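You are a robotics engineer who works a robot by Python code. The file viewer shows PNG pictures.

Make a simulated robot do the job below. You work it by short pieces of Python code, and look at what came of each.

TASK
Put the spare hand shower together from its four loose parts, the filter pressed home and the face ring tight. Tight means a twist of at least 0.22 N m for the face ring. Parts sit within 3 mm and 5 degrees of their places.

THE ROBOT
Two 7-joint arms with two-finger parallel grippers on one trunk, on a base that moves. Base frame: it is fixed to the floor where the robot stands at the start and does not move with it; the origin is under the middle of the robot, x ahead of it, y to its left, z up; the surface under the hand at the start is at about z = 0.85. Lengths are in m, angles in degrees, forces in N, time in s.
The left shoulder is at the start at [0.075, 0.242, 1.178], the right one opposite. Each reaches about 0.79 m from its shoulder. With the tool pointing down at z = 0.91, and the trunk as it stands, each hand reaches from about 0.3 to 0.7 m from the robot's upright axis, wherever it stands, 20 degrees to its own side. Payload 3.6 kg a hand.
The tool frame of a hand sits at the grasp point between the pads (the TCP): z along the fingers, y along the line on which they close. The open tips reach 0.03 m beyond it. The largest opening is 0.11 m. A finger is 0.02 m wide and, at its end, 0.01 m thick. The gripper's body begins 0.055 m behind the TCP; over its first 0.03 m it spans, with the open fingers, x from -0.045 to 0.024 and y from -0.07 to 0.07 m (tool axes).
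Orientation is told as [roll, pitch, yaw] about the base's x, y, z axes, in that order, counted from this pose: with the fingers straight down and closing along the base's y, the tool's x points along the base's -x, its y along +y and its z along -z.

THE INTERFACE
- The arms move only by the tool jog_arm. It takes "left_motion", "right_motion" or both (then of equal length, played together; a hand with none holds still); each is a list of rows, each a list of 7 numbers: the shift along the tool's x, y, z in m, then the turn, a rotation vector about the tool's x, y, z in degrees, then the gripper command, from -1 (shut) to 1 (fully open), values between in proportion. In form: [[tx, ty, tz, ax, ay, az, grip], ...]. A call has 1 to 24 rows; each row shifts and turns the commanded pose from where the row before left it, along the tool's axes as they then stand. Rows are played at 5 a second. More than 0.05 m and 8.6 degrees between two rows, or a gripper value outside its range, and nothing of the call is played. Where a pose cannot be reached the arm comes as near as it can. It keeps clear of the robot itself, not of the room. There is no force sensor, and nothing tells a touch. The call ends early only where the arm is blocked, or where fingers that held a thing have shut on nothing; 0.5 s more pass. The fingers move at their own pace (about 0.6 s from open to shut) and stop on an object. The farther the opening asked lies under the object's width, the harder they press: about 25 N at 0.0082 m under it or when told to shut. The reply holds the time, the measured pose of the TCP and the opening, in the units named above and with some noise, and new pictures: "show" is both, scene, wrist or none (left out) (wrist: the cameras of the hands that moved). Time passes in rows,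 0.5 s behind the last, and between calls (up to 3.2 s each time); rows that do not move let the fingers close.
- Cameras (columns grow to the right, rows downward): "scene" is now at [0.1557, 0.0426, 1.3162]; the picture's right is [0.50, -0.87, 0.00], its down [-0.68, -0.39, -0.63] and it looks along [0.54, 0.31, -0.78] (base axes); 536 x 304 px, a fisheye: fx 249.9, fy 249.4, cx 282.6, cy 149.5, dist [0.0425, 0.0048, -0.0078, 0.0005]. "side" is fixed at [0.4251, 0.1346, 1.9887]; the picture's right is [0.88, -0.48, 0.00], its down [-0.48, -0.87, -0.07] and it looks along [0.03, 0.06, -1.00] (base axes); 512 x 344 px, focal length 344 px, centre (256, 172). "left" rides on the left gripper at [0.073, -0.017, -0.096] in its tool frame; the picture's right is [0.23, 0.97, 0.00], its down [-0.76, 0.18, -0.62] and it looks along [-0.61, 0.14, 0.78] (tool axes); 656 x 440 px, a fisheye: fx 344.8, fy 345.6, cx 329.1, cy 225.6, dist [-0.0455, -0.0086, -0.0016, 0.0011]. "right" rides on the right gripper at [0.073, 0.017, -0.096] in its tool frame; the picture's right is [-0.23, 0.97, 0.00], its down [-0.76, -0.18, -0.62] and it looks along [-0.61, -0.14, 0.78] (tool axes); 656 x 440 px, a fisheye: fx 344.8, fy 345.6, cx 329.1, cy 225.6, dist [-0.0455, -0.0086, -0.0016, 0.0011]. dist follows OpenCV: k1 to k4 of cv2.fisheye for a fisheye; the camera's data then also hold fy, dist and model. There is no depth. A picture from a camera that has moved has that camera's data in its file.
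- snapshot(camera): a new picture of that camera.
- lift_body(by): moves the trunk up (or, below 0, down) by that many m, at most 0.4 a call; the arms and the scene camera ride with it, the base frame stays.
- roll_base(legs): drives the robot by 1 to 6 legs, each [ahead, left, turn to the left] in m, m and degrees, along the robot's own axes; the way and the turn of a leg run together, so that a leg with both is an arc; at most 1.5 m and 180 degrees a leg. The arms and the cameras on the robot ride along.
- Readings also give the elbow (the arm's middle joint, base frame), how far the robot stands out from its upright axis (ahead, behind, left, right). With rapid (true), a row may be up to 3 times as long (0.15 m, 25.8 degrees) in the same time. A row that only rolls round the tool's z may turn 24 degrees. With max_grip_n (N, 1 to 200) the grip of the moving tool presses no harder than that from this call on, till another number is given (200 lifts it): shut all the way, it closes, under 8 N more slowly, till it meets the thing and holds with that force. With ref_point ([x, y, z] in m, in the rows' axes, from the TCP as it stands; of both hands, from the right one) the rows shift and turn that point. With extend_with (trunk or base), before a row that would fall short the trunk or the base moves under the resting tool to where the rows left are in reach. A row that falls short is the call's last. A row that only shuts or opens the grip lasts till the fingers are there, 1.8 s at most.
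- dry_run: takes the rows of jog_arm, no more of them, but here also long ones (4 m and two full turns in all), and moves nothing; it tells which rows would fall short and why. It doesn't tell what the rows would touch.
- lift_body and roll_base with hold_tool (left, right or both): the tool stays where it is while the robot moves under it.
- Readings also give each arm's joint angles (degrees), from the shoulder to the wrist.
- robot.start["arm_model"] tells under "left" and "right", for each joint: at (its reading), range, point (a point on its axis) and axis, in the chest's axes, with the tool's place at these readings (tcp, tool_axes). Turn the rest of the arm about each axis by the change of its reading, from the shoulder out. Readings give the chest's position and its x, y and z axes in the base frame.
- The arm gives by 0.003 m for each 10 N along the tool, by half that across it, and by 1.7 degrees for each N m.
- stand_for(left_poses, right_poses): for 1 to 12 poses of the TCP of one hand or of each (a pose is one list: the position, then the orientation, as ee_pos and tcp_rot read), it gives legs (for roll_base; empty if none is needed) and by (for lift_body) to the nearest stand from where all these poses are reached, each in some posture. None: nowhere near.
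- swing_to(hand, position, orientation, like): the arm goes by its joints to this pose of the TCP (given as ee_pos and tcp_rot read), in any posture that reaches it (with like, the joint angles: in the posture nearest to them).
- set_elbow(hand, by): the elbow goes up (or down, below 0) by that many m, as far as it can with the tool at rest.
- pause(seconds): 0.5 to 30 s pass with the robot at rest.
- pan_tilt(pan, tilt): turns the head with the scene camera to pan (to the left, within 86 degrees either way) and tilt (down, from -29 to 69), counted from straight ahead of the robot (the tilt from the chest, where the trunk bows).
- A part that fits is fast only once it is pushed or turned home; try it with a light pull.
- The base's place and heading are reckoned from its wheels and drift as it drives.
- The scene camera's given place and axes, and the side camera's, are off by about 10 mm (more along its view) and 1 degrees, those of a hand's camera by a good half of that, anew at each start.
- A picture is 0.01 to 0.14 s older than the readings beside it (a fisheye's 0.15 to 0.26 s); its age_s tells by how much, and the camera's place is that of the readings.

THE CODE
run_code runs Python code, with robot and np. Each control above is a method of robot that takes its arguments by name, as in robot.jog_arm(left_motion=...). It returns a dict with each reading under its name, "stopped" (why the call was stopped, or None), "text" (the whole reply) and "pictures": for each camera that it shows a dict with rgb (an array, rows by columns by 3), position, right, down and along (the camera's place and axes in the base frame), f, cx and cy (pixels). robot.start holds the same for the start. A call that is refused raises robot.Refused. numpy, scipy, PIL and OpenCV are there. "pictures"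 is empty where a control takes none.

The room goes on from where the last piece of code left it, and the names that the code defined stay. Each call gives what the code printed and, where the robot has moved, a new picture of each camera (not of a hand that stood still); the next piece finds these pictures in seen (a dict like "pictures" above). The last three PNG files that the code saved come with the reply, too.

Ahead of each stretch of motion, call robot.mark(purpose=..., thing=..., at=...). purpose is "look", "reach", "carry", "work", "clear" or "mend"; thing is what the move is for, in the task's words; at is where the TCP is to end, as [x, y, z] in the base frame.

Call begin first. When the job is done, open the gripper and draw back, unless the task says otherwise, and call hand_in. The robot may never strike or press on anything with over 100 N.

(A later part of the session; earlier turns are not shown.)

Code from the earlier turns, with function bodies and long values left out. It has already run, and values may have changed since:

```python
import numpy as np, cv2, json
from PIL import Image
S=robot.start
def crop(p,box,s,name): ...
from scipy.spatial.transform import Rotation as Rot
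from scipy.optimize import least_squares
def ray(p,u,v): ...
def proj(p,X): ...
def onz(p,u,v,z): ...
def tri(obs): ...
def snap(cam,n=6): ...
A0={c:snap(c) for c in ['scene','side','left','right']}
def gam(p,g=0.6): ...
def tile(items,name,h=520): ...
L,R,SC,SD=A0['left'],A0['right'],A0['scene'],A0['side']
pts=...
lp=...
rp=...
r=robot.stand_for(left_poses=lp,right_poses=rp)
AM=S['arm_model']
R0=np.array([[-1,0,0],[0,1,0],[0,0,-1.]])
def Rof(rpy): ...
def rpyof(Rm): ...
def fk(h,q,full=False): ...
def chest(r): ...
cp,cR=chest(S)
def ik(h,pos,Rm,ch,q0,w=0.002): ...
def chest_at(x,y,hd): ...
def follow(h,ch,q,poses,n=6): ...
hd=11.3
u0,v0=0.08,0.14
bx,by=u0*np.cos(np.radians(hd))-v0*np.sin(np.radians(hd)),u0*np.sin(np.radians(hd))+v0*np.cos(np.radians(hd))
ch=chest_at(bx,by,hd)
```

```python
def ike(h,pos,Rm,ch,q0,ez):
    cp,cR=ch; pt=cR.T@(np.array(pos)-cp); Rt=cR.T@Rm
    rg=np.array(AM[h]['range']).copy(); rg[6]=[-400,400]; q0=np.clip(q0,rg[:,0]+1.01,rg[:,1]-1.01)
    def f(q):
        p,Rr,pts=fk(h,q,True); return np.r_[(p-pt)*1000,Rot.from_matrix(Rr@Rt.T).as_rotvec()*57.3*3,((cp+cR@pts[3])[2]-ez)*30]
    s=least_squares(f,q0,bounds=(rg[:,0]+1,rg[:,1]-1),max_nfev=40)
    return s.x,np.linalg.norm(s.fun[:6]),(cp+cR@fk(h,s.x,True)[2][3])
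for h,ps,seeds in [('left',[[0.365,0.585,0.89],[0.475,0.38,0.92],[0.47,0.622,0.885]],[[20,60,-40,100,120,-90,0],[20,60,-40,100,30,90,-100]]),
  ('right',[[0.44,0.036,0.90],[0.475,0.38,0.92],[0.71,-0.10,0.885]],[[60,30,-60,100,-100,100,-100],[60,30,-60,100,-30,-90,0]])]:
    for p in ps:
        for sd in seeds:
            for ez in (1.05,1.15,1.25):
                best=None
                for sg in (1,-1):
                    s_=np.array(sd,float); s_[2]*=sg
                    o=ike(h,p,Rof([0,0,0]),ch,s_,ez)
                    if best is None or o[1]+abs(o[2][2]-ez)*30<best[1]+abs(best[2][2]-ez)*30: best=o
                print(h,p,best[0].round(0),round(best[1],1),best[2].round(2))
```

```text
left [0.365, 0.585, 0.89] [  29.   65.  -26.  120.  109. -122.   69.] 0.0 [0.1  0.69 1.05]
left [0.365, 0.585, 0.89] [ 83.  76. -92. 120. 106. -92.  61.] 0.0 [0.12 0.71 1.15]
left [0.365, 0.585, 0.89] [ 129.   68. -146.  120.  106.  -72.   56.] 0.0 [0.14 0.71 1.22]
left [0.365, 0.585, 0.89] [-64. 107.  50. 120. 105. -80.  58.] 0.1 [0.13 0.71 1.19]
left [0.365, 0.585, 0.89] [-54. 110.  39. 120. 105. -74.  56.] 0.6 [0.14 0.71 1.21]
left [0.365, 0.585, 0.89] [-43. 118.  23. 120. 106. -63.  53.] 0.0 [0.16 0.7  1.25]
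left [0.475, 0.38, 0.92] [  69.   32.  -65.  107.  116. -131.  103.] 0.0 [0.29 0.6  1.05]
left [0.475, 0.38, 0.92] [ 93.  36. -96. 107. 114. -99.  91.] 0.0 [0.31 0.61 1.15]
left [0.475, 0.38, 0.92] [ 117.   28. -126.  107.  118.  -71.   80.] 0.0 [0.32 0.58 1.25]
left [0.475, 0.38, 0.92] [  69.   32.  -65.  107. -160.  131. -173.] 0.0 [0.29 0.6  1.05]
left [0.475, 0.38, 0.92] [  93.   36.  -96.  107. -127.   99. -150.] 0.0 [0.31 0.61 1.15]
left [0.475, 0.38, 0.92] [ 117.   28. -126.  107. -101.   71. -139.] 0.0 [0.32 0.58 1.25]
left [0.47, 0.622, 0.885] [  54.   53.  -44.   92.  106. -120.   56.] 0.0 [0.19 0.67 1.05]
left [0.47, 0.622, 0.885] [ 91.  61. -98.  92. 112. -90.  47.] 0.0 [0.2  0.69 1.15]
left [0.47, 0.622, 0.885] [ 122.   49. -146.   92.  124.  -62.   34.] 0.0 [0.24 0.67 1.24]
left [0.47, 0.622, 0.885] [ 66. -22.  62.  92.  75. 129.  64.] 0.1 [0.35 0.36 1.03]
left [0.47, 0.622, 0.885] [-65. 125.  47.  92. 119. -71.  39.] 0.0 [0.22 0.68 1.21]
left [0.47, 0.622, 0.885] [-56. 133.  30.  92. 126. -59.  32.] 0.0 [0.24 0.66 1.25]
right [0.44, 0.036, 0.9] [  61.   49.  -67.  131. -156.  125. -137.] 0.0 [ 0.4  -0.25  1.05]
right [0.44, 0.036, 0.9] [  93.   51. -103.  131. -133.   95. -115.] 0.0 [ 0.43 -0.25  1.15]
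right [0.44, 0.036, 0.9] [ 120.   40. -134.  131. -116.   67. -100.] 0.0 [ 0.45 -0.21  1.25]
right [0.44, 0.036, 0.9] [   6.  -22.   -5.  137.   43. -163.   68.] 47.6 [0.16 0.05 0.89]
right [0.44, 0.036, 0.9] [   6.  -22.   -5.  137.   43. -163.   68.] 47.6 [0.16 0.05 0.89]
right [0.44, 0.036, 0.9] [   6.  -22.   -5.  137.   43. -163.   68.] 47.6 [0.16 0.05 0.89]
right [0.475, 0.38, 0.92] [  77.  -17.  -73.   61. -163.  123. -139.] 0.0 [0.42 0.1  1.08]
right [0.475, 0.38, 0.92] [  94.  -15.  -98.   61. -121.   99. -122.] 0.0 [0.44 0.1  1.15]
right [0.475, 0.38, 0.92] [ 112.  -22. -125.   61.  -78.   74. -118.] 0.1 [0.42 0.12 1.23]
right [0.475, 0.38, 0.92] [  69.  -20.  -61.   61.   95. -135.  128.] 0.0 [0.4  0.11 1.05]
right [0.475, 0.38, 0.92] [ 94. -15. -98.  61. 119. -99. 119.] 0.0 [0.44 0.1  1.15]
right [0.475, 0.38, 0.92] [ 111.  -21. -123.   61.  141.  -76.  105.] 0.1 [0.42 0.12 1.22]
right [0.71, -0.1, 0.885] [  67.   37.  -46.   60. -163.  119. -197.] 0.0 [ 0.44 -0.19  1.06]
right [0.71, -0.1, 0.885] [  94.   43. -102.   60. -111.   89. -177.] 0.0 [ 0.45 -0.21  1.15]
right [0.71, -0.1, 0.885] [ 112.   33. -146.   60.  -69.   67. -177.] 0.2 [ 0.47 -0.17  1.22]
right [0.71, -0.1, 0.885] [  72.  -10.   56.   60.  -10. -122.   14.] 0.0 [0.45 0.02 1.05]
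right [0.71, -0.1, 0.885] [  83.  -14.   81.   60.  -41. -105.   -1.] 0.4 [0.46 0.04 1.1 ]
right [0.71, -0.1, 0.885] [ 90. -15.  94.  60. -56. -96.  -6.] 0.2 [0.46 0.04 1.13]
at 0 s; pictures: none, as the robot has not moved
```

```python
th=np.radians(11.3); U=np.array([np.cos(th),np.sin(th),0]); V=np.array([-np.sin(th),np.cos(th),0]); Z=np.array([0,0,1.])
def overlay(p,box,s,curves,name,g=1.0,img=None,dot=1):
    a=p['rgb'] if img is None else img
    if g!=1: a=(255*(p.get('f64',a.astype(float))/255)**g).astype(np.uint8)
    im=np.array(Image.fromarray(a).crop(box).resize((int((box[2]-box[0])*s),int((box[3]-box[1])*s)),Image.BICUBIC))
    cols=[(255,0,0),(0,255,0),(0,128,255),(255,255,0),(255,0,255),(0,255,255),(255,255,255),(255,128,0)]
    for i,c in enumerate(curves):
        uv=(proj(p,c)+.5-np.array(box[:2]))*s-.5
        for u,v in uv:
            if abs(u)<1e4 and abs(v)<1e4: cv2.circle(im,(int(round(u)),int(round(v))),dot,cols[i%8],-1)
    if name: Image.fromarray(im).save(name)
    return im
cs=[np.array([U*u+V*v for u in np.linspace(-1,1,60)]) for v in (0.65,0.75,0.85)]
en=np.clip((SD['f64']-70)*2.4,0,255).astype(np.uint8)
overlay(SD,(0,0,300,344),3.5,cs,'a.png',img=en,dot=2)
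overlay(SC,(0,0,536,304),2.6,cs,'b.png',dot=2)
overlay(L,(0,0,656,440),2,cs,'c.png',dot=2);
```

```text
at 0 s; pictures: a.png, b.png, c.png
```

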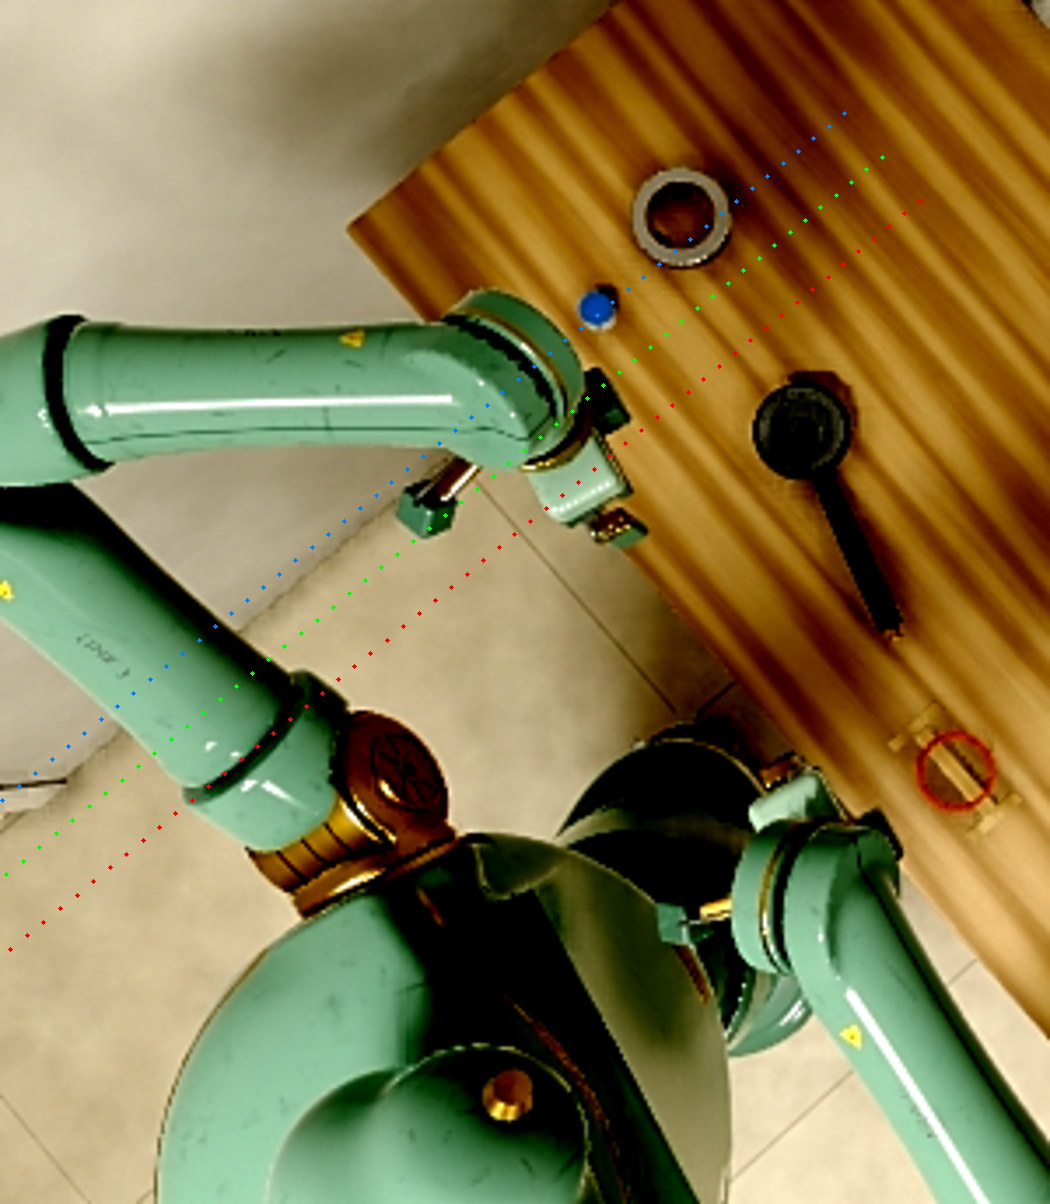

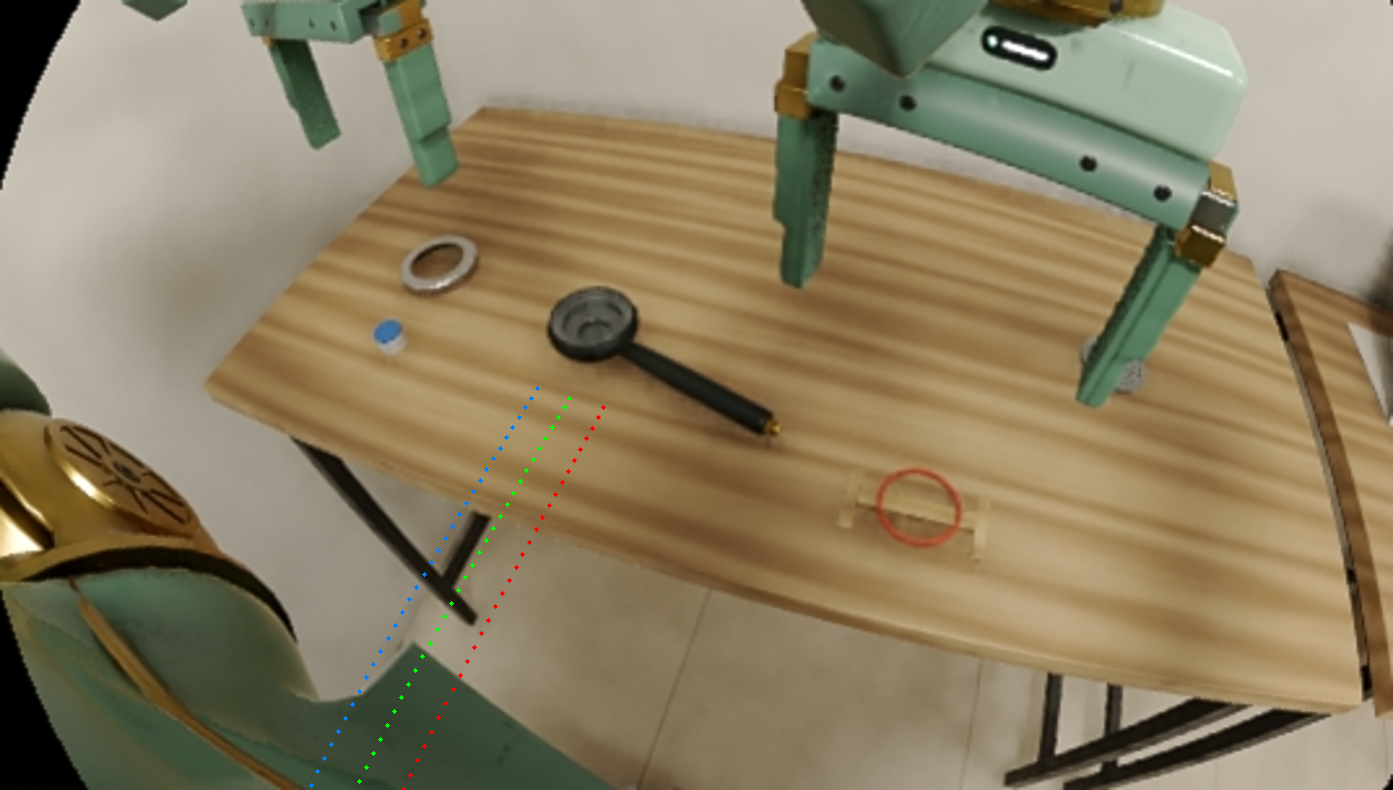

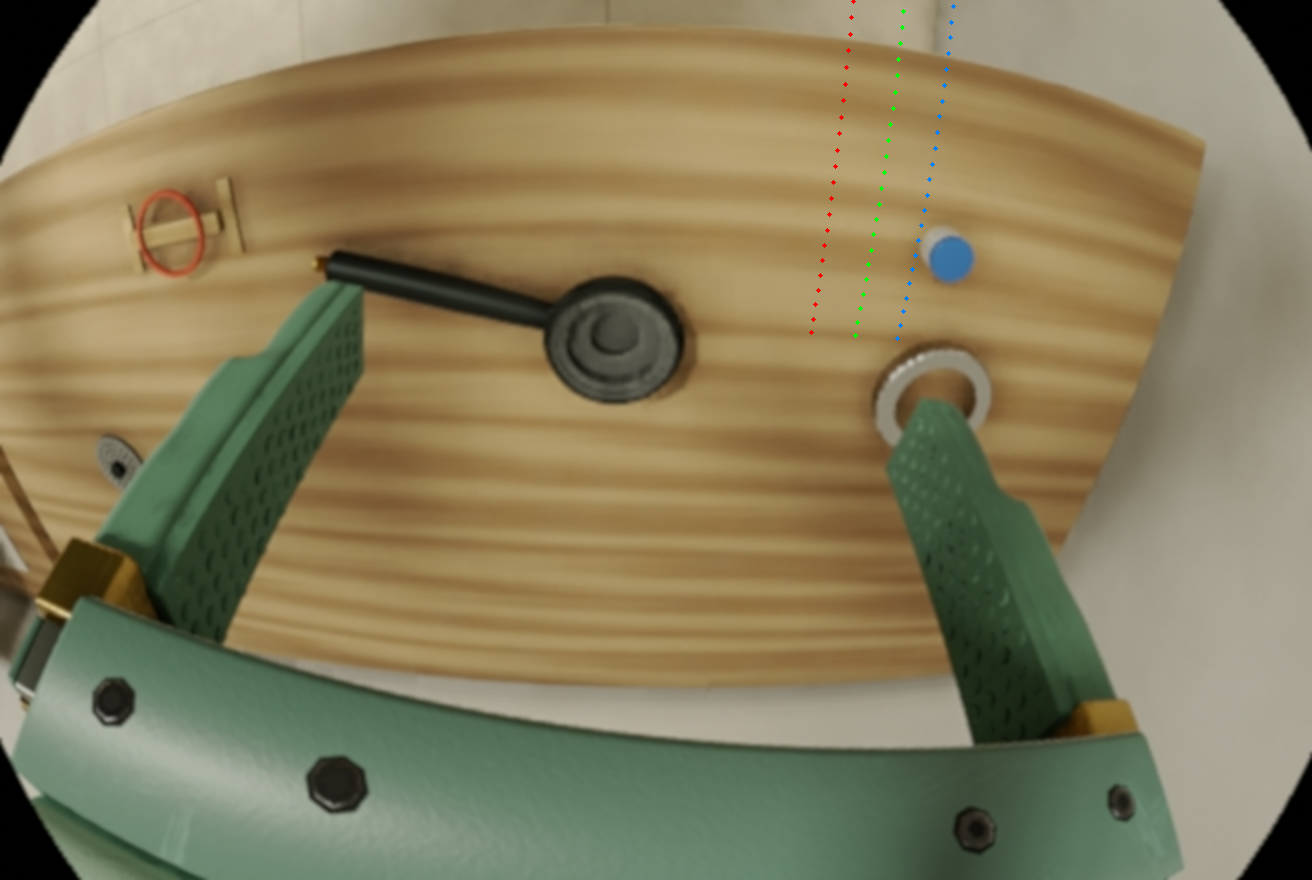

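```python
ch=chest_at(0.05,0.16,14)
for tilt in (0,20,35):
    Rm=Rof([0,-tilt,85]); print(tilt,'toolz',Rm[:,2].round(2),'toolx',Rm[:,0].round(2))
    for sd in ([90,30,-100,100,-100,100,150],[90,30,-100,100,100,-90,0]):
        for ez in (1.05,1.15,1.25):
            o=ike('right',[0.46,0.21,0.89],Rm,ch,np.array(sd,float),ez); print('   ',o[0].round(0),round(o[1],1),o[2].round(2))
follow('right',ch,S['right_joint angles'],[[0.44,0.036,0.98,0,0,-60],[0.44,0.036,0.90,0,0,-60],[0.475,0.38,0.96,0,0,-60],[0.475,0.38,0.92,0,0,-60],[0.71,-0.10,0.885,0,0,-60],[0.475,0.38,0.92,0,0,-60]]);
```

```text
0 toolz [ 0.  0. -1.] toolx [-0.09 -1.    0.  ]
    [  72.   22.  -79.  109. -155.  122.  150.] 0.0 [ 0.47 -0.08  1.05]
    [  95.   21. -104.  109. -126.   92.  171.] 0.0 [ 0.49 -0.07  1.15]
    [ 115.   12. -128.  109. -100.   62.  181.] 0.0 [ 0.49 -0.02  1.25]
    [  72.   22.  -79.  109.  109. -122.   54.] 0.0 [ 0.47 -0.08  1.05]
    [  95.   21. -104.  109.  109.  -92.   45.] 0.0 [ 0.49 -0.07  1.15]
    [ 115.   12. -128.  109.  113.  -62.   35.] 0.0 [ 0.49 -0.02  1.25]
20 toolz [ 0.03  0.34 -0.94] toolx [-0.08 -0.94 -0.34]
    [  70.   34.  -79.  119. -144.   91.  164.] 0.0 [ 0.45 -0.14  1.05]
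    [  95.   33. -107.  119. -127.   65.  182.] 0.0 [ 0.48 -0.13  1.15]
    [ 117.   22. -132.  119. -114.   38.  200.] 0.0 [ 0.49 -0.08  1.25]
    [ 70.  34. -79. 119.  90. -91.  38.] 0.0 [ 0.45 -0.14  1.05]
    [  95.   33. -107.  119.   88.  -66.   38.] 0.0 [ 0.48 -0.13  1.15]
    [ 117.   22. -132.  119.   85.  -38.   40.] 0.0 [ 0.49 -0.08  1.25]
35 toolz [ 0.05  0.57 -0.82] toolx [-0.07 -0.82 -0.57]
    [  67.   42.  -81.  123. -140.   67.  170.] 0.0 [ 0.44 -0.19  1.05]
    [  95.   40. -113.  123. -133.   43.  194.] 0.0 [ 0.47 -0.17  1.15]
    [ 118.   25. -141.  123. -149.   21.  237.] 0.0 [ 0.48 -0.1   1.25]
    [ 67.  42. -81. 123.  77. -67.  27.] 0.0 [ 0.44 -0.19  1.05]
    [  95.   40. -113.  123.   69.  -44.   36.] 0.0 [ 0.47 -0.17  1.15]
    [ 118.   25. -141.  123.   41.  -21.   68.] 0.0 [ 0.48 -0.1   1.25]
right [0.44, 0.036, 0.98, 0, 0, -60] [ 110.   57. -104.  137. -120.   99.  -57.] 0.0 elbow [ 0.43 -0.25  1.21]
right [0.44, 0.036, 0.9, 0, 0, -60] [  99.   55. -110.  134. -131.   90.  -52.] 0.0 elbow [ 0.43 -0.24  1.17]
right [0.475, 0.38, 0.96, 0, 0, -60] [ 100.   -9.  -98.   70. -117.  100.  -59.] 0.0 elbow [0.46 0.09 1.18]
right [0.475, 0.38, 0.92, 0, 0, -60] [  96.  -10. -100.   68. -118.   96.  -57.] 0.0 elbow [0.46 0.1  1.16]
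right [0.71, -0.1, 0.885, 0, 0, -60] [  96.   48. -106.   64. -109.   86. -116.] 0.0 elbow [ 0.45 -0.21  1.16]
right [0.475, 0.38, 0.92, 0, 0, -60] [  95.  -10.  -99.   68. -120.   97.  -58.] 0.0 elbow [0.46 0.09 1.16]
at 0 s; pictures: none, as the robot has not moved
```

```python
LOG=[]
def show(r):
    global ST
    ST=r; LOG.append({k:v for k,v in r.items() if k!='pictures'})
    print(r['text'])
d=Rot.from_euler('z',-7,degrees=True).apply([0.04,0.158,0])
robot.mark(purpose='reach',thing='filter',at=[0.365,0.585,0.89])
show(robot.roll_base(legs=[[float(d[0]),float(d[1]),14.0]]))
```

```text
time_s: 2.0
left_ee_pos: [0.2637, 0.5977, 1.1801]
left_tcp_rot: [0.0, 0.0, 14.2]
left_finger_gap: 0.1098
left_joint angles: [22.7, 129.3, 2.9, 122.1, 163.9, -102.2, 58.0]
left_elbow: [-0.0257, 0.6369, 1.3765]
right_ee_pos: [0.357, 0.2959, 1.1785]
right_tcp_rot: [0.1, 0.1, 14.0]
right_finger_gap: 0.1098
right_joint angles: [131.4, 3.1, -87.0, 95.8, -93.1, 111.0, -122.1]
right_elbow: [0.4226, 0.017, 1.3497]
trunk travel left (down, up): [-0.294, 0.469]
robot x, y, heading: [0.0373, 0.1584, 14.0]
stands out: [0.417, 0.316, 0.56, 0.302]
chest position: [0.0924, 0.1695, 1.1803]
chest axes: [[0.9587, 0.2393, -0.1535], [-0.2421, 0.9702, 0.0004], [0.149, 0.0368, 0.9882]]
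head pan, tilt: [29.7, 51.2]
at 2 s; pictures: scene, right, left, side
```

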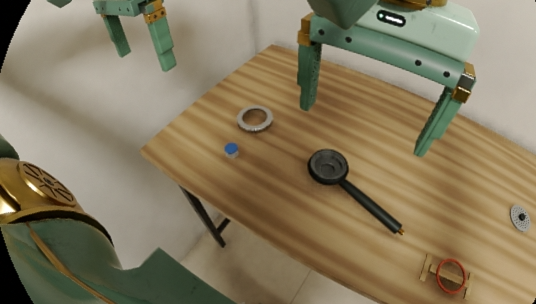

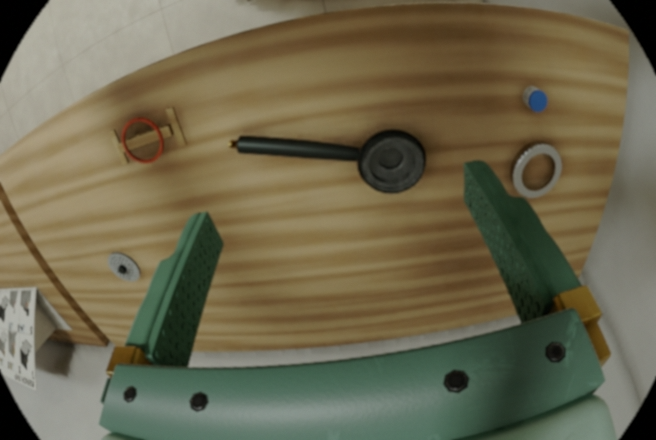

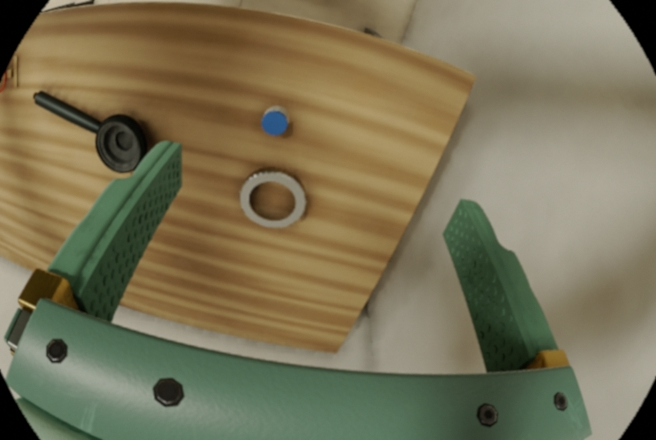

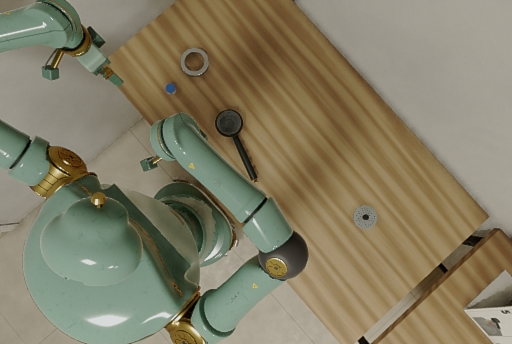

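```python
for i in range(4):
    p=robot.snapshot(camera='left')['pictures']['left']; print(p['position'],p['along'],p['age_s'])
print(seen['left']['position'],ST['left_ee_pos'])
def snap(cam,n=6):
    ims=[];ps=[];Rs=[]
    for i in range(n):
        p=robot.snapshot(camera=cam)['pictures'][cam]; ims.append(p['rgb'].astype(float)); ps.append(p['position']); Rs.append(np.c_[p['right'],p['down'],p['along']])
    p=dict(p); p['f64']=np.mean(ims,0); p['rgb']=np.clip(p['f64']+.5,0,255).astype(np.uint8)
    p['position']=np.mean(ps,0); Rm=Rot.from_matrix(Rs).mean().as_matrix(); p['right'],p['down'],p['along']=Rm.T
    p['cam']=cam; p['st']={k:v for k,v in ST.items() if k not in('pictures','text')}
    return p
A1={c:snap(c) for c in ['scene','side','left','right']}
for c in A0: A0[c]['cam']=c; A0[c]['st']=S
def tool(h,r=None):
    r=r or ST; return np.array(r[h+'_ee_pos']),Rof(r[h+'_tcp_rot'])
for h in('left','right'):
    for A in (A0,A1):
        p=A[h]; t,Rt=tool(h,p['st']); print(h,(Rt.T@(p['position']-t)).round(4),(Rt.T@np.c_[p['right'],p['down'],p['along']]).T.round(4).tolist())
def line(a,b,n=20): return np.linspace(a,b,n)
def fing(g): return [np.r_[line([-.01,s*g/2,.03],[.01,s*g/2,.03]),line([-.01,s*g/2,.03],[-.01,s*g/2,-.04]),line([.01,s*g/2,.03],[.01,s*g/2,-.04]),line([.01,s*g/2,.03],[.01,s*(g/2+.01),.03],10)] for s in(1,-1)]
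for h,n in(('left','a.png'),('right','b.png')):
    t,Rt=tool(h); overlay(A1[h],(0,110,656,440),2.6,[t+c@Rt.T for c in fing(.1098)],n,g=.8)
```

```text
[0.197  0.5635 1.2769] [ 0.5544  0.2849 -0.782 ] 0.221
[0.197  0.5635 1.2769] [ 0.5544  0.2849 -0.782 ] 0.221
[0.197  0.5635 1.2769] [ 0.5544  0.2849 -0.782 ] 0.221
[0.197  0.5635 1.2769] [ 0.5544  0.2849 -0.782 ] 0.221
[0.197  0.5635 1.2769] [0.2637, 0.5977, 1.1801]
left [ 0.0727 -0.0165 -0.0967] [[0.2256, 0.9742, 0.0002], [-0.7622, 0.1767, -0.6227], [-0.6066, 0.1404, 0.7825]]
left [ 0.0731 -0.0168 -0.0968] [[0.2245, 0.9745, -0.0003], [-0.7621, 0.1753, -0.6233], [-0.6073, 0.1402, 0.782]]
right [ 0.0738  0.017  -0.0967] [[-0.2271, 0.9739, 0.0003], [-0.7609, -0.1773, -0.6242], [-0.6078, -0.142, 0.7813]]
right [ 0.0735  0.0183 -0.0969] [[-0.2273, 0.9738, 0.0002], [-0.7613, -0.1775, -0.6236], [-0.6073, -0.1419, 0.7817]]
at 2 s; pictures: a.png, b.png
```

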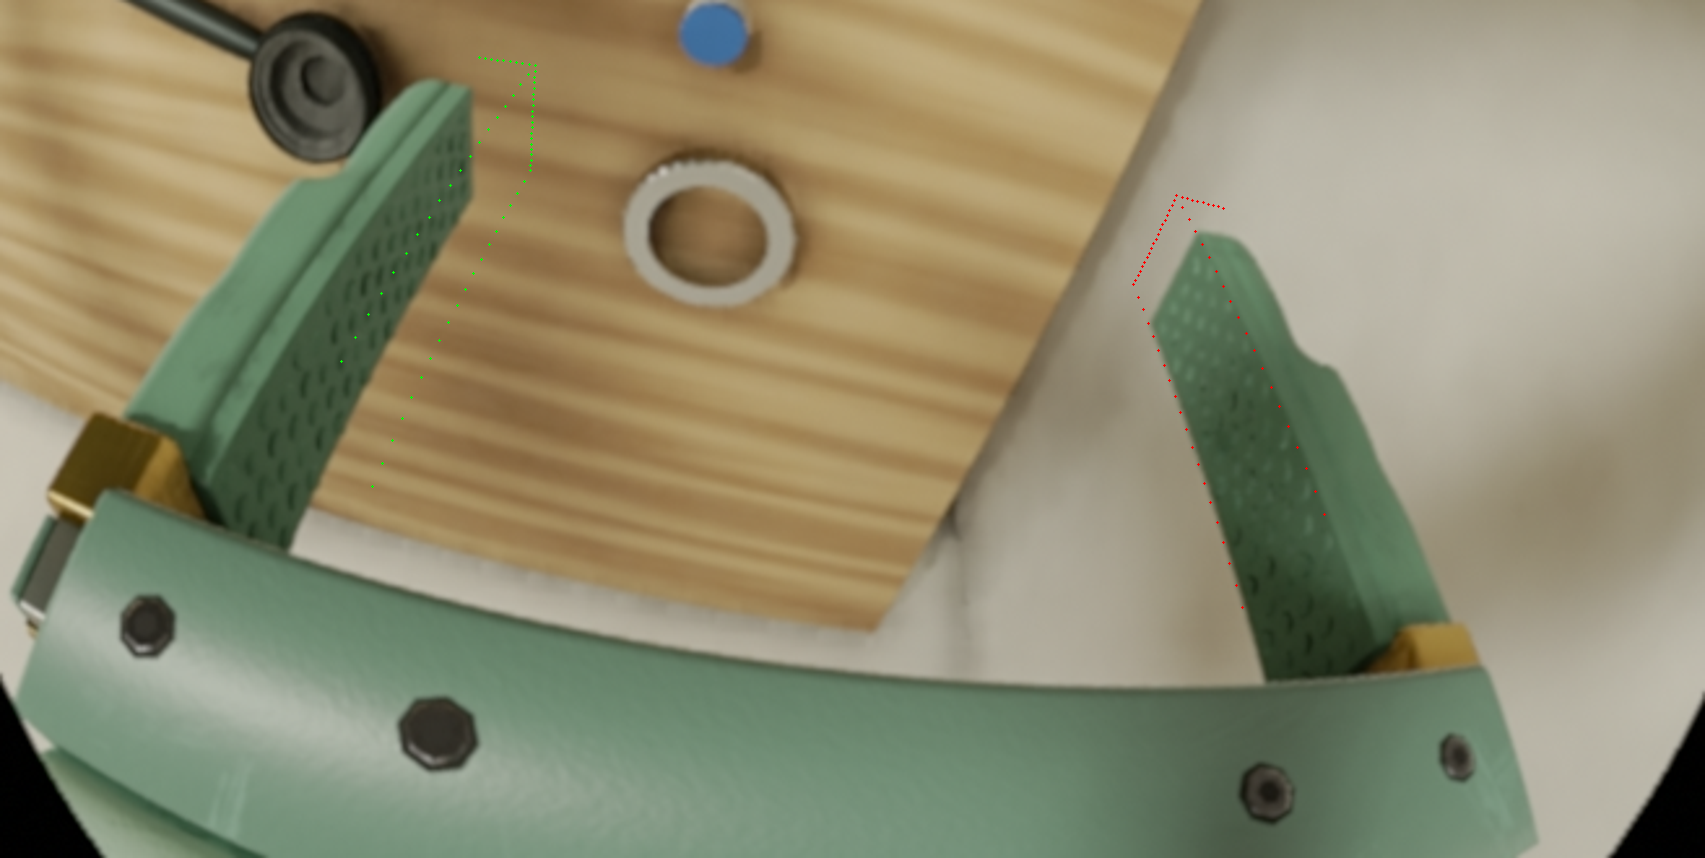

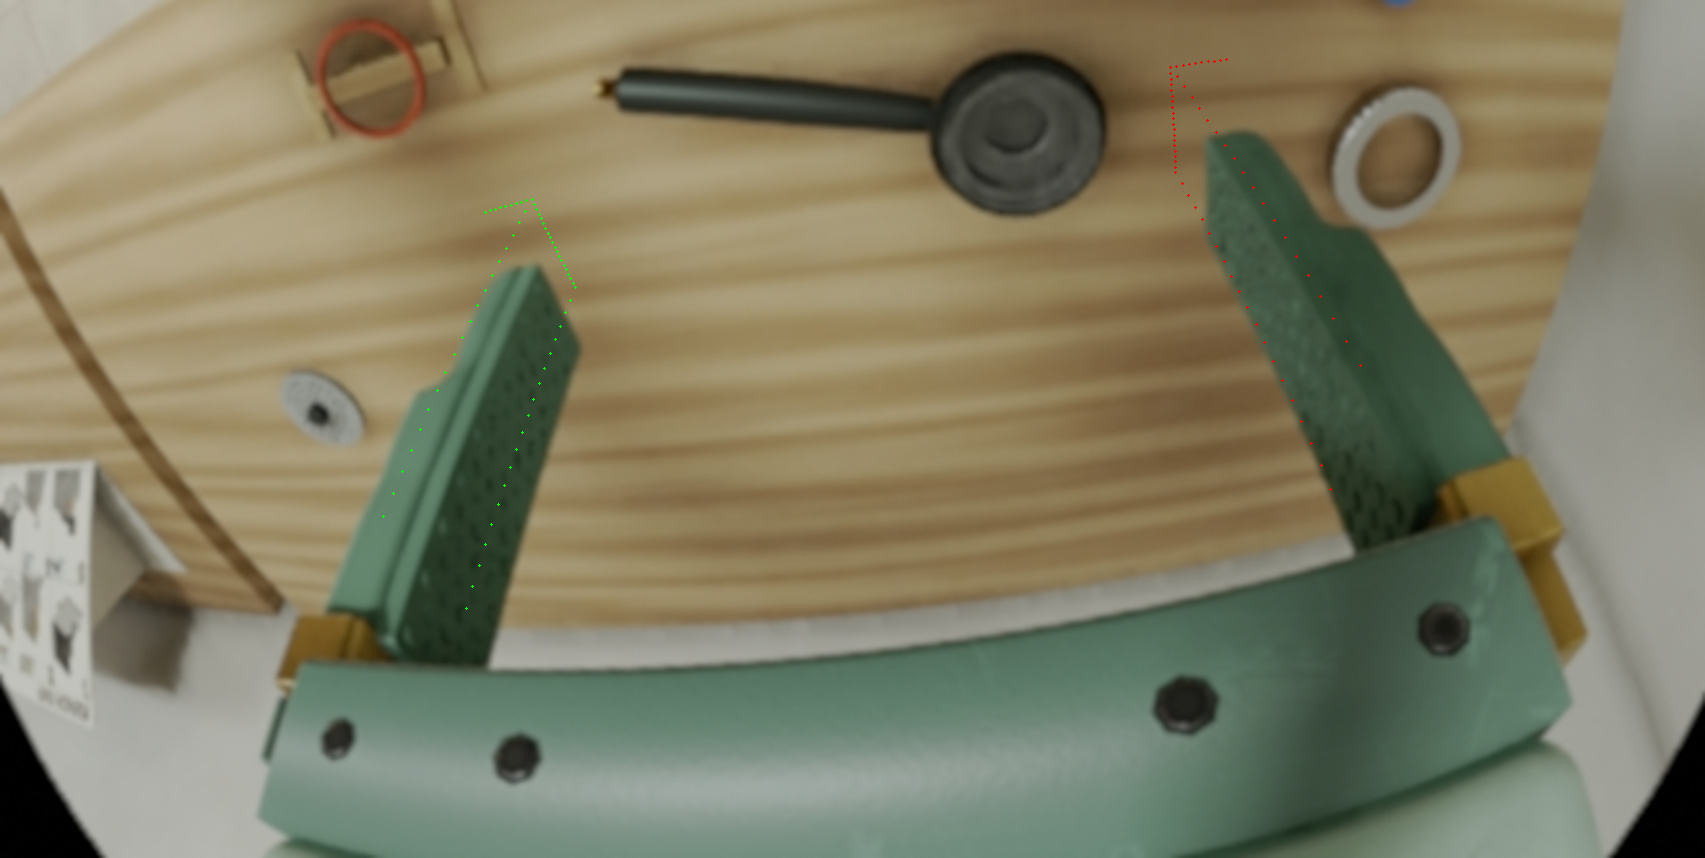

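```python
im=Image.fromarray(A1['right']['rgb']).crop((0,275,80,400)).rotate(180).resize((800,1250),Image.LANCZOS); im.save('a.png')
im=Image.fromarray(A0['right']['rgb']).crop((0,280,150,420)).rotate(180).resize((1200,1120),Image.LANCZOS); im.save('b.png')
crop(A1['side'],(440,250,512,344),10,'c.png')
```

```text
at 2 s; pictures: a.png, b.png, c.png
```

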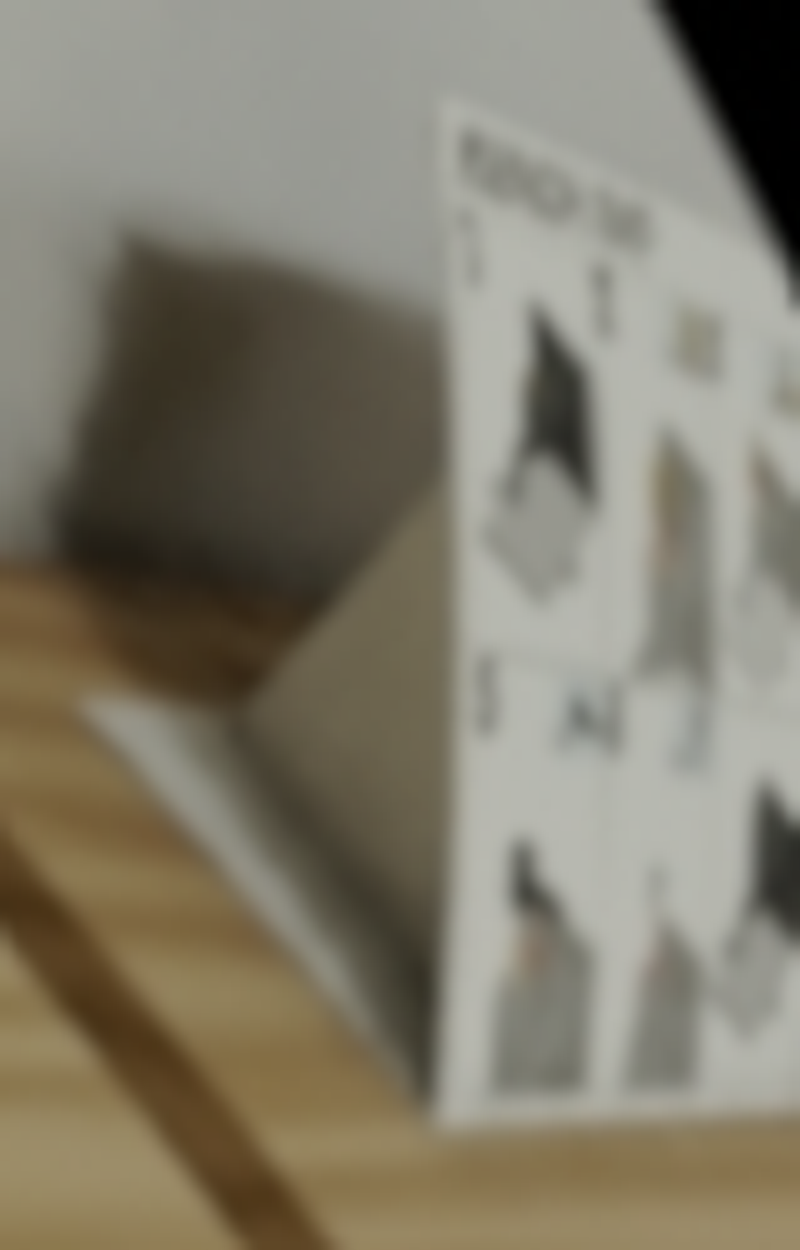

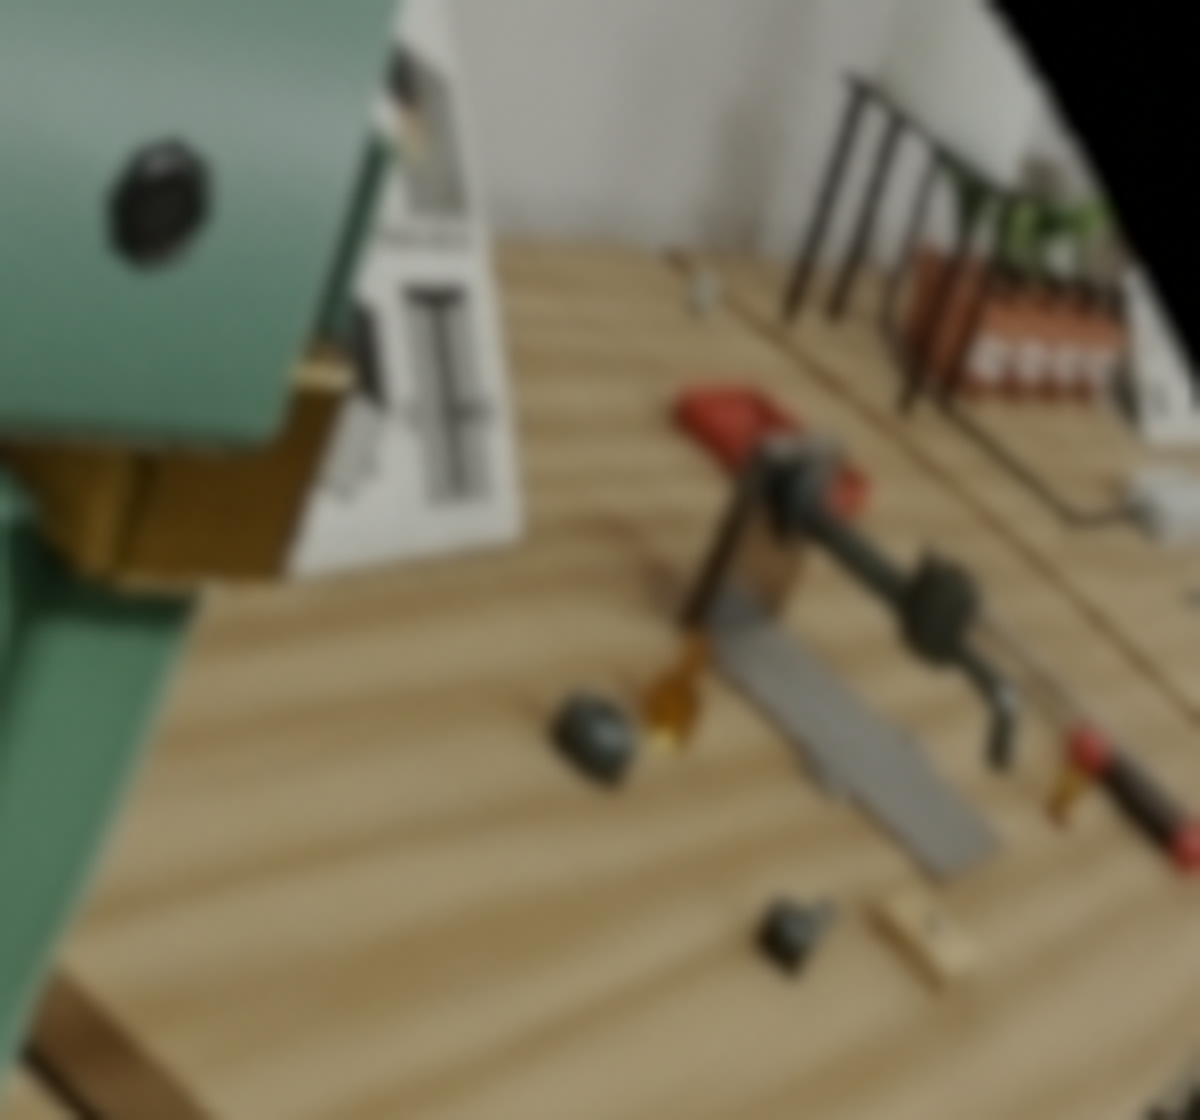

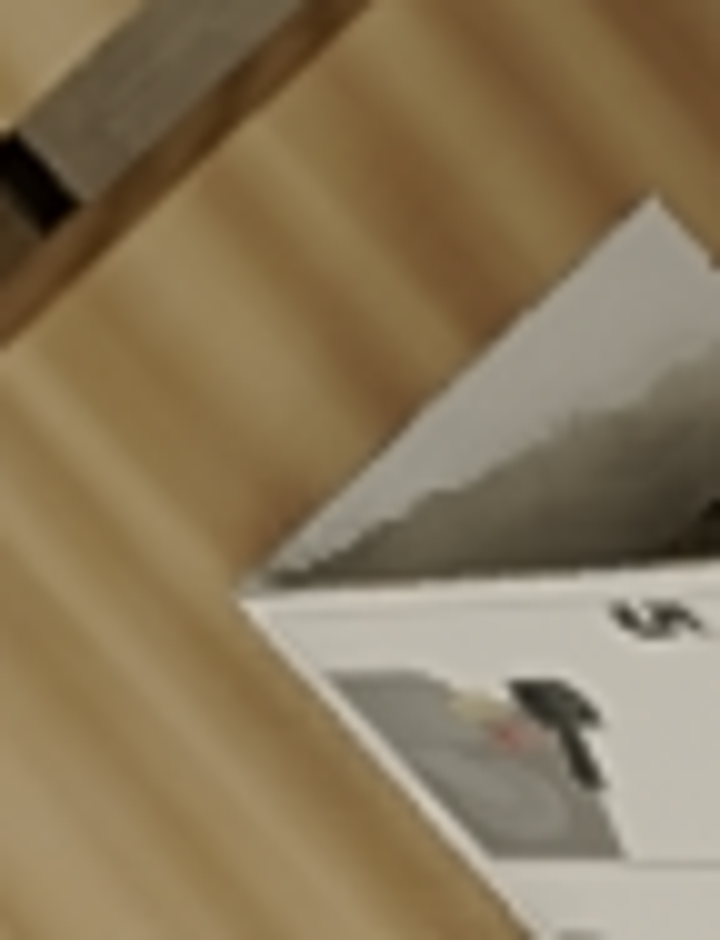

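```python
from scipy.ndimage import map_coordinates, gaussian_filter1d
def camR(p): return np.c_[p['right'],p['down'],p['along']]
def orth(M): return Rot.from_matrix(M).as_matrix()
MN={'left':(np.array([0.0733,-0.0170,-0.0965]),orth(np.array([[0.2261,0.9741,0],[-0.7616,0.1768,-0.6235],[-0.6073,0.1410,0.7819]]).T)),
    'right':(np.array([0.0733,0.0170,-0.0965]),orth(np.array([[-0.2261,0.9741,0],[-0.7616,-0.1768,-0.6235],[-0.6073,-0.1410,0.7819]]).T))}
def tool_of(p):
    t,Rm=MN[p['cam']]; Rt=orth(camR(p))@Rm.T; return p['position']-Rt@t,Rt
PAR={'m_left':np.zeros(6),'m_right':np.zeros(6),'m_scene':np.zeros(6),'m_side':np.zeros(6),'b0':np.zeros(3)}
PRI={'m_left':(np.zeros(6),[.005]*3+[.01]*3),'m_right':(np.zeros(6),[.005]*3+[.01]*3),'m_scene':(np.zeros(6),[.01,.01,.015]+[.017]*3),'m_side':(np.zeros(6),[.01,.01,.02]+[.017]*3),'b0':(np.zeros(3),[.003,.003,.006])}
def setpose(p,t,Rm):
    q=dict(p); q['position']=t; q['right'],q['down'],q['along']=Rm.T; return q
def cal(p,P=None):
    P=P or PAR; m=P['m_'+p['cam']]; Rm=camR(p)
    t=p['position']+Rm@m[:3]; Rm=Rm@Rot.from_rotvec(m[3:]).as_matrix()
    if p.get('old') and p['cam']!='side':
        b=P['b0']; Rz=Rot.from_rotvec([0,0,b[2]]).as_matrix(); t=Rz@t+[b[0],b[1],0]; Rm=Rz@Rm
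    k='v_'+p.get('name','')
    if k in P: t=t+P[k][:3]; Rm=Rot.from_rotvec(P[k][3:]).as_matrix()@Rm
    return setpose(p,t,Rm)
def caltool(p,P=None):
    P=P or PAR; t,Rm=MN[p['cam']]; m=P['m_'+p['cam']]
    return setpose(p,t+Rm@m[:3],Rm@Rot.from_rotvec(m[3:]).as_matrix())
for c in A0: A0[c]['old']=True; A0[c]['name']='0'+c; A1[c]['name']='1'+c
def dirs(p,uv):
    q=setpose(p,np.zeros(3),np.eye(3)); return np.array([ray(q,u,v) for u,v in uv])
def circ(c,n=72,a=None):
    a=np.linspace(0,2*np.pi,n,endpoint=False) if a is None else a
    return np.c_[c[0]+c[3]*np.cos(a),c[1]+c[3]*np.sin(a),np.full(len(a),c[2])]
def chan(p,k):
    f=p['f64']; r,g,b=f[...,0],f[...,1],f[...,2]
    return {'blue':b-r,'red':r-g*1.15,'lum':f.mean(2),'grey':b-0.62*r,'green':g-r}[k]
def edges(p,img,uv,nrm,w,mode,thr):
    s=np.arange(-w,w+.01,.25); out=[]
    for q,n in zip(uv,nrm):
        xy=q+s[:,None]*n
        if xy.min()<1 or xy[:,0].max()>img.shape[1]-2 or xy[:,1].max()>img.shape[0]-2: continue
        pr=map_coordinates(img,[xy[:,1],xy[:,0]],order=1)
        if mode=='ridge': g=gaussian_filter1d(pr,3,mode='nearest'); g=g-max(g[0],g[-1])
        else:
            g=gaussian_filter1d(pr,3,order=1,mode='nearest')*4
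            g={'fall':-g,'rise':g,'any':abs(g)}[mode]
        i=np.argmax(g)
        if 1<i<len(s)-2 and g[i]>thr:
            d=(g[i-1]-g[i+1])/(2*(g[i-1]-2*g[i]+g[i+1])); out.append(q+(s[i]+d*.25)*n)
    return np.array(out).reshape(-1,2)
def greenmask(p,d=4):
    f=p['f64']; m=((f[...,1]>f[...,0]*1.17+3)&(f[...,1]>f[...,2]*1.05)).astype(np.uint8)
    m=cv2.morphologyEx(m,cv2.MORPH_OPEN,np.ones((5,5),np.uint8))
    return cv2.dilate(m,np.ones((2*d+1,2*d+1),np.uint8))>0
def cedges(p,c,ch_,mode,w=4,thr=3,arc=None,n=48,q=None,shift=(0,0),gm=True):
    q=q or cal(p)
    if arc is None: a=np.linspace(0,2*np.pi,n,endpoint=False)
    else:
        a0=np.arctan2(c[1]-q['position'][1],c[0]-q['position'][0]); a=a0+np.radians(np.linspace(arc[0],arc[1],n))   # 0 = far side
    uv=proj(q,circ(c,a=a)); t=proj(q,circ(c,a=a+.01))-uv; nr=np.c_[t[:,1],-t[:,0]]; nr/=np.linalg.norm(nr,axis=1)[:,None]
    nr*=np.sign(((uv-proj(q,c[:3]))*nr).sum(1))[:,None]
    e=edges(p,chan(p,ch_),uv+shift,nr,w,mode,thr)
    if gm and len(e):
        m=greenmask(p); e=e[~m[e[:,1].round().astype(int),e[:,0].round().astype(int)]]
    return e
def cres(q,D,c):
    d=D@camR(q).T; s=(c[2]-q['position'][2])/d[:,2]; X=q['position']+d*s[:,None]
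    v=X[:,:2]-c[:2]; rr=np.linalg.norm(v,axis=1); n=np.c_[v/rr[:,None],np.zeros(len(v))]; t=np.c_[-n[:,1],n[:,0],n[:,2]]
    m=np.cross(t,d); m/=np.linalg.norm(m,axis=1)[:,None]
    return (rr-c[3])*abs((m*n).sum(1))/s*q['f']
OBS={}
def addc(p,name,e,sig=0.5,fn=None,tag=''):
    if len(e)<5: print('few',p['name'],name); return
    D=dirs(p,e); w=1/sig/np.sqrt(max(len(e)/6,1))
    OBS[(p['name'],name+tag)]=(lambda P:cres(cal(p,P),D,fn(P) if fn else P[name]),w)
def addp(p,name,uv,sig=1.,fn=None):
    OBS[(p['name'],name+'_pt')]=(lambda P:(proj(cal(p,P),fn(P) if fn else P[name][:3])[0]-uv),1/sig)
def solve(keys=None,verbose=True,obs=None):
    keys=keys or list(PAR); sz=np.cumsum([0]+[len(PAR[k]) for k in keys]); ob={k:OBS[k] for k in (obs or OBS)}
    def un(x):
        P=dict(PAR); P.update({k:x[sz[i]:sz[i+1]] for i,k in enumerate(keys)}); return P
    def f(x):
        P=un(x); return np.concatenate([fn(P).ravel()*w for fn,w in ob.values()]+[(P[k]-PRI[k][0])/PRI[k][1] for k in keys if k in PRI])
    s=least_squares(f,np.concatenate([PAR[k] for k in keys]),x_scale=.001,loss='soft_l1',f_scale=1.5,max_nfev=25)
    PAR.update(un(s.x)); sd=np.sqrt(np.diag(np.linalg.pinv(s.jac.T@s.jac)))
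    if verbose:
        for i,k in enumerate(keys): print(k,(PAR[k]*1000).round(1),'+-',(sd[sz[i]:sz[i+1]]*1000).round(1))
        print({'/'.join(k):round(float(np.sqrt(np.mean(fn(PAR)**2))),2) for k,(fn,w) in ob.items()})
np.set_printoptions(suppress=True,linewidth=200)
# gripper features
g2=lambda a:np.array(a)/2.6+[0,110]-.5+.5/2.6
GF={'left':dict(tip=g2([(472,88),(473,197),(1198,232),(1150,322)]),scr=g2([(147,626),(438,733),(1267,792),(1457,757)])),
    'right':dict(tip=g2([(538,265),(581,348),(1205,138),(1208,240)]),scr=g2([(338,738),(517,758),(1186,705),(1444,629)]))}
PAR['tip']=np.array([.01,.025]); PRI['tip']=(np.array([.01,.027]),[.001,.004])
PAR['scr']=np.array([.024,.055,.03,-.065]); PRI['scr']=(PAR['scr'].copy(),[.004,.02,.02,.02])
def tips(P,g): w,z=P['tip']; return np.array([[w,-g/2,z],[-w,-g/2,z],[w,g/2,z],[-w,g/2,z]])
def scrs(P): x,a,b,z=P['scr']; return np.array([[x,-a,z],[x,-b,z],[x,b,z],[x,a,z]])
for h in GF:
    OBS[(h,'tips')]=(lambda P,h=h:proj(caltool(A1[h],P),tips(P,.1098))-GF[h]['tip'],1/1.)
    OBS[(h,'scr')]=(lambda P,h=h:proj(caltool(A1[h],P),scrs(P))-GF[h]['scr'],1/1.)
for k,r_ in dict(filter=.015,seal=.034,knob=.008,head=.04,ring=.045,brass=.005).items():
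    PAR[k]=np.r_[tri(pts[k])[0],r_]; PRI[k]=(PAR[k].copy(),[.1,.1,.1,.01])
    for p,u,v in pts[k]: addp(p,k,[u,v],1.)
for c,dd in {'left':dict(filter=(274.5,122.5),ring=(273,199.5)),'right':dict(filter=(537.5,100.5),ring=(538,170.5),seal=(142.5,139.5),head=(391.5,164.5),knob=(122,269.5),brass=(231.5,143.5)),
  'scene':dict(filter=(231,148),ring=(254.5,117),head=(327.5,164.5),seal=(452,275),brass=(402,232))}.items():
    for k,uv in dd.items(): addp(A1[c],k,uv,1.)
solve()
```

```text
m_left [ 3.1 -1.7 11.4  1.7 -2.1  3.5] +- [0.4 2.2 2.7 6.4 3.1 2.3]
m_right [-3.6 -5.6 -1.8  6.5  8.8 -6.2] +- [0.5 2.3 2.7 6.7 3.2 2.2]
m_scene [ 2.4 -2.8 -2.8  9.8 -0.1  2.5] +- [ 5.   6.4  3.6 11.2  7.9  5.5]
m_side [ 3.2 -0.4 -8.5  0.7 11.8  7.9] +- [9.2 8.8 8.4 7.7 8.3 5.6]
b0 [ 0.2 -0.4 -4.7] +- [1.3 1.7 2.7]
tip [ 9.4 21.9] +- [0.2 3.4]
scr [ 22.5  45.4  24.9 -70.3] +- [1.1 0.9 0.5 3.4]
filter [365.6 579.  875.2  15. ] +- [ 2.4  1.6  4.7 10. ]
seal [447.1  32.3 865.9  34. ] +- [ 2.8  2.7  5.  10. ]
knob [ 717.8 -109.2  864.2    8. ] +- [ 5.5  5.   6.4 10. ]
head [478.8 380.6 883.8  40. ] +- [ 3.1  1.6  5.1 10. ]
ring [478.  621.1 868.   45. ] +- [ 3.2  2.1  5.3 10. ]
brass [459.2 169.5 869.    5. ] +- [ 2.8  1.9  5.  10. ]
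{'left/tips': 0.52, 'left/scr': 0.21, 'right/tips': 0.6, 'right/scr': 0.17, '0left/filter_pt': 0.41, '0scene/filter_pt': 0.18, '0right/filter_pt': 0.44, '0side/filter_pt': 0.2, '0right/seal_pt': 0.32, '0left/seal_pt': 0.5, '0scene/seal_pt': 0.24, '0side/seal_pt': 0.21, '0right/knob_pt': 0.15, '0side/knob_pt': 0.12, '0left/knob_pt': 0.4, '0left/head_pt': 0.49, '0right/head_pt': 0.41, '0scene/head_pt': 0.41, '0side/head_pt': 0.35, '0left/ring_pt': 0.52, '0scene/ring_pt': 0.38, '0side/ring_pt': 0.19, '0left/brass_pt': 0.72, '0right/brass_pt': 0.48, '0scene/brass_pt': 0.44, '0side/brass_pt': 0.24, '1left/filter_pt': 0.19, '1left/ring_pt': 0.38, '1right/filter_pt': 0.43, '1right/ring_pt': 0.6, '1right/seal_pt': 0.41, '1right/head_pt': 0.78, '1right/knob_pt': 0.27, '1right/brass_pt': 0.41, '1scene/filter_pt': 0.58, '1scene/ring_pt': 0.3, '1scene/head_pt': 0.53, '1scene/seal_pt': 0.7, '1scene/brass_pt': 0.24}
at 2 s; pictures: none, as the robot has not moved
```

```python
def gv(gap): return float(np.clip(gap/0.055-1,-1,1))
def rows_from(p,Rm,poses):
    rows=[]
    for q,Rq,g in poses:
        rows.append([*map(float,Rm.T@(np.array(q)-p)),*map(float,Rot.from_matrix(Rm.T@Rq).as_rotvec(degrees=True)),float(g)]); p,Rm=np.array(q),Rq
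    return rows
def now(h): 
    p=dict(robot.snapshot(camera=h)['pictures'][h]); p['cam']=h; return tool_of(p)
def dry(h,ps):
    r=robot.dry_run(**{h+'_motion':rows_from(*now(h),[(p[:3],Rof(p[3:]),1) for p in ps])}); print(r['text'])
dry('left',[[.366,.579,.96,0,0,10],[.366,.579,.885,0,0,10],[.366,.579,.95,0,0,10],[.479,.381,.95,0,0,0],[.479,.381,.89,0,0,0],[.478,.621,.95,0,0,60],[.478,.621,.88,0,0,60],[.479,.381,.91,0,0,60],[.479,.381,.9,0,0,-60],[.479,.381,.9,0,0,-200]])
dry('right',[[.447,.032,.96,0,0,-79],[.447,.032,.885,0,0,-79],[.479,.381,.95,0,0,-79],[.479,.381,.905,0,0,-79],[.718,-.109,.96,0,0,-120],[.718,-.109,.88,0,0,-120],[.479,.381,.91,0,0,-180],[.463,.21,.98,0,-20,85],[.463,.21,.88,0,-20,85]])
dry('right',[[.447,.032,.96,0,0,50],[.447,.032,.885,0,0,50],[.479,.381,.95,0,0,40],[.479,.381,.905,0,0,40],[.718,-.109,.96,0,0,-20],[.718,-.109,.88,0,0,-20],[.479,.381,.91,0,0,40],[.463,.21,.98,0,-30,85],[.463,.21,.88,0,-30,85]])
```

```text
left hand would fall short: row 4, 5, 6, 8, 9, 10 (row 4: joint 1, 2 at its end (1 is at the shoulder); short by 0.037 m and 2.0 degrees; another posture of the arm reaches the last pose; with extend_with the robot looks for a place from which the rows are in reach)
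every row is in reach
every row is in reach
at 2 s; pictures: scene, side
```

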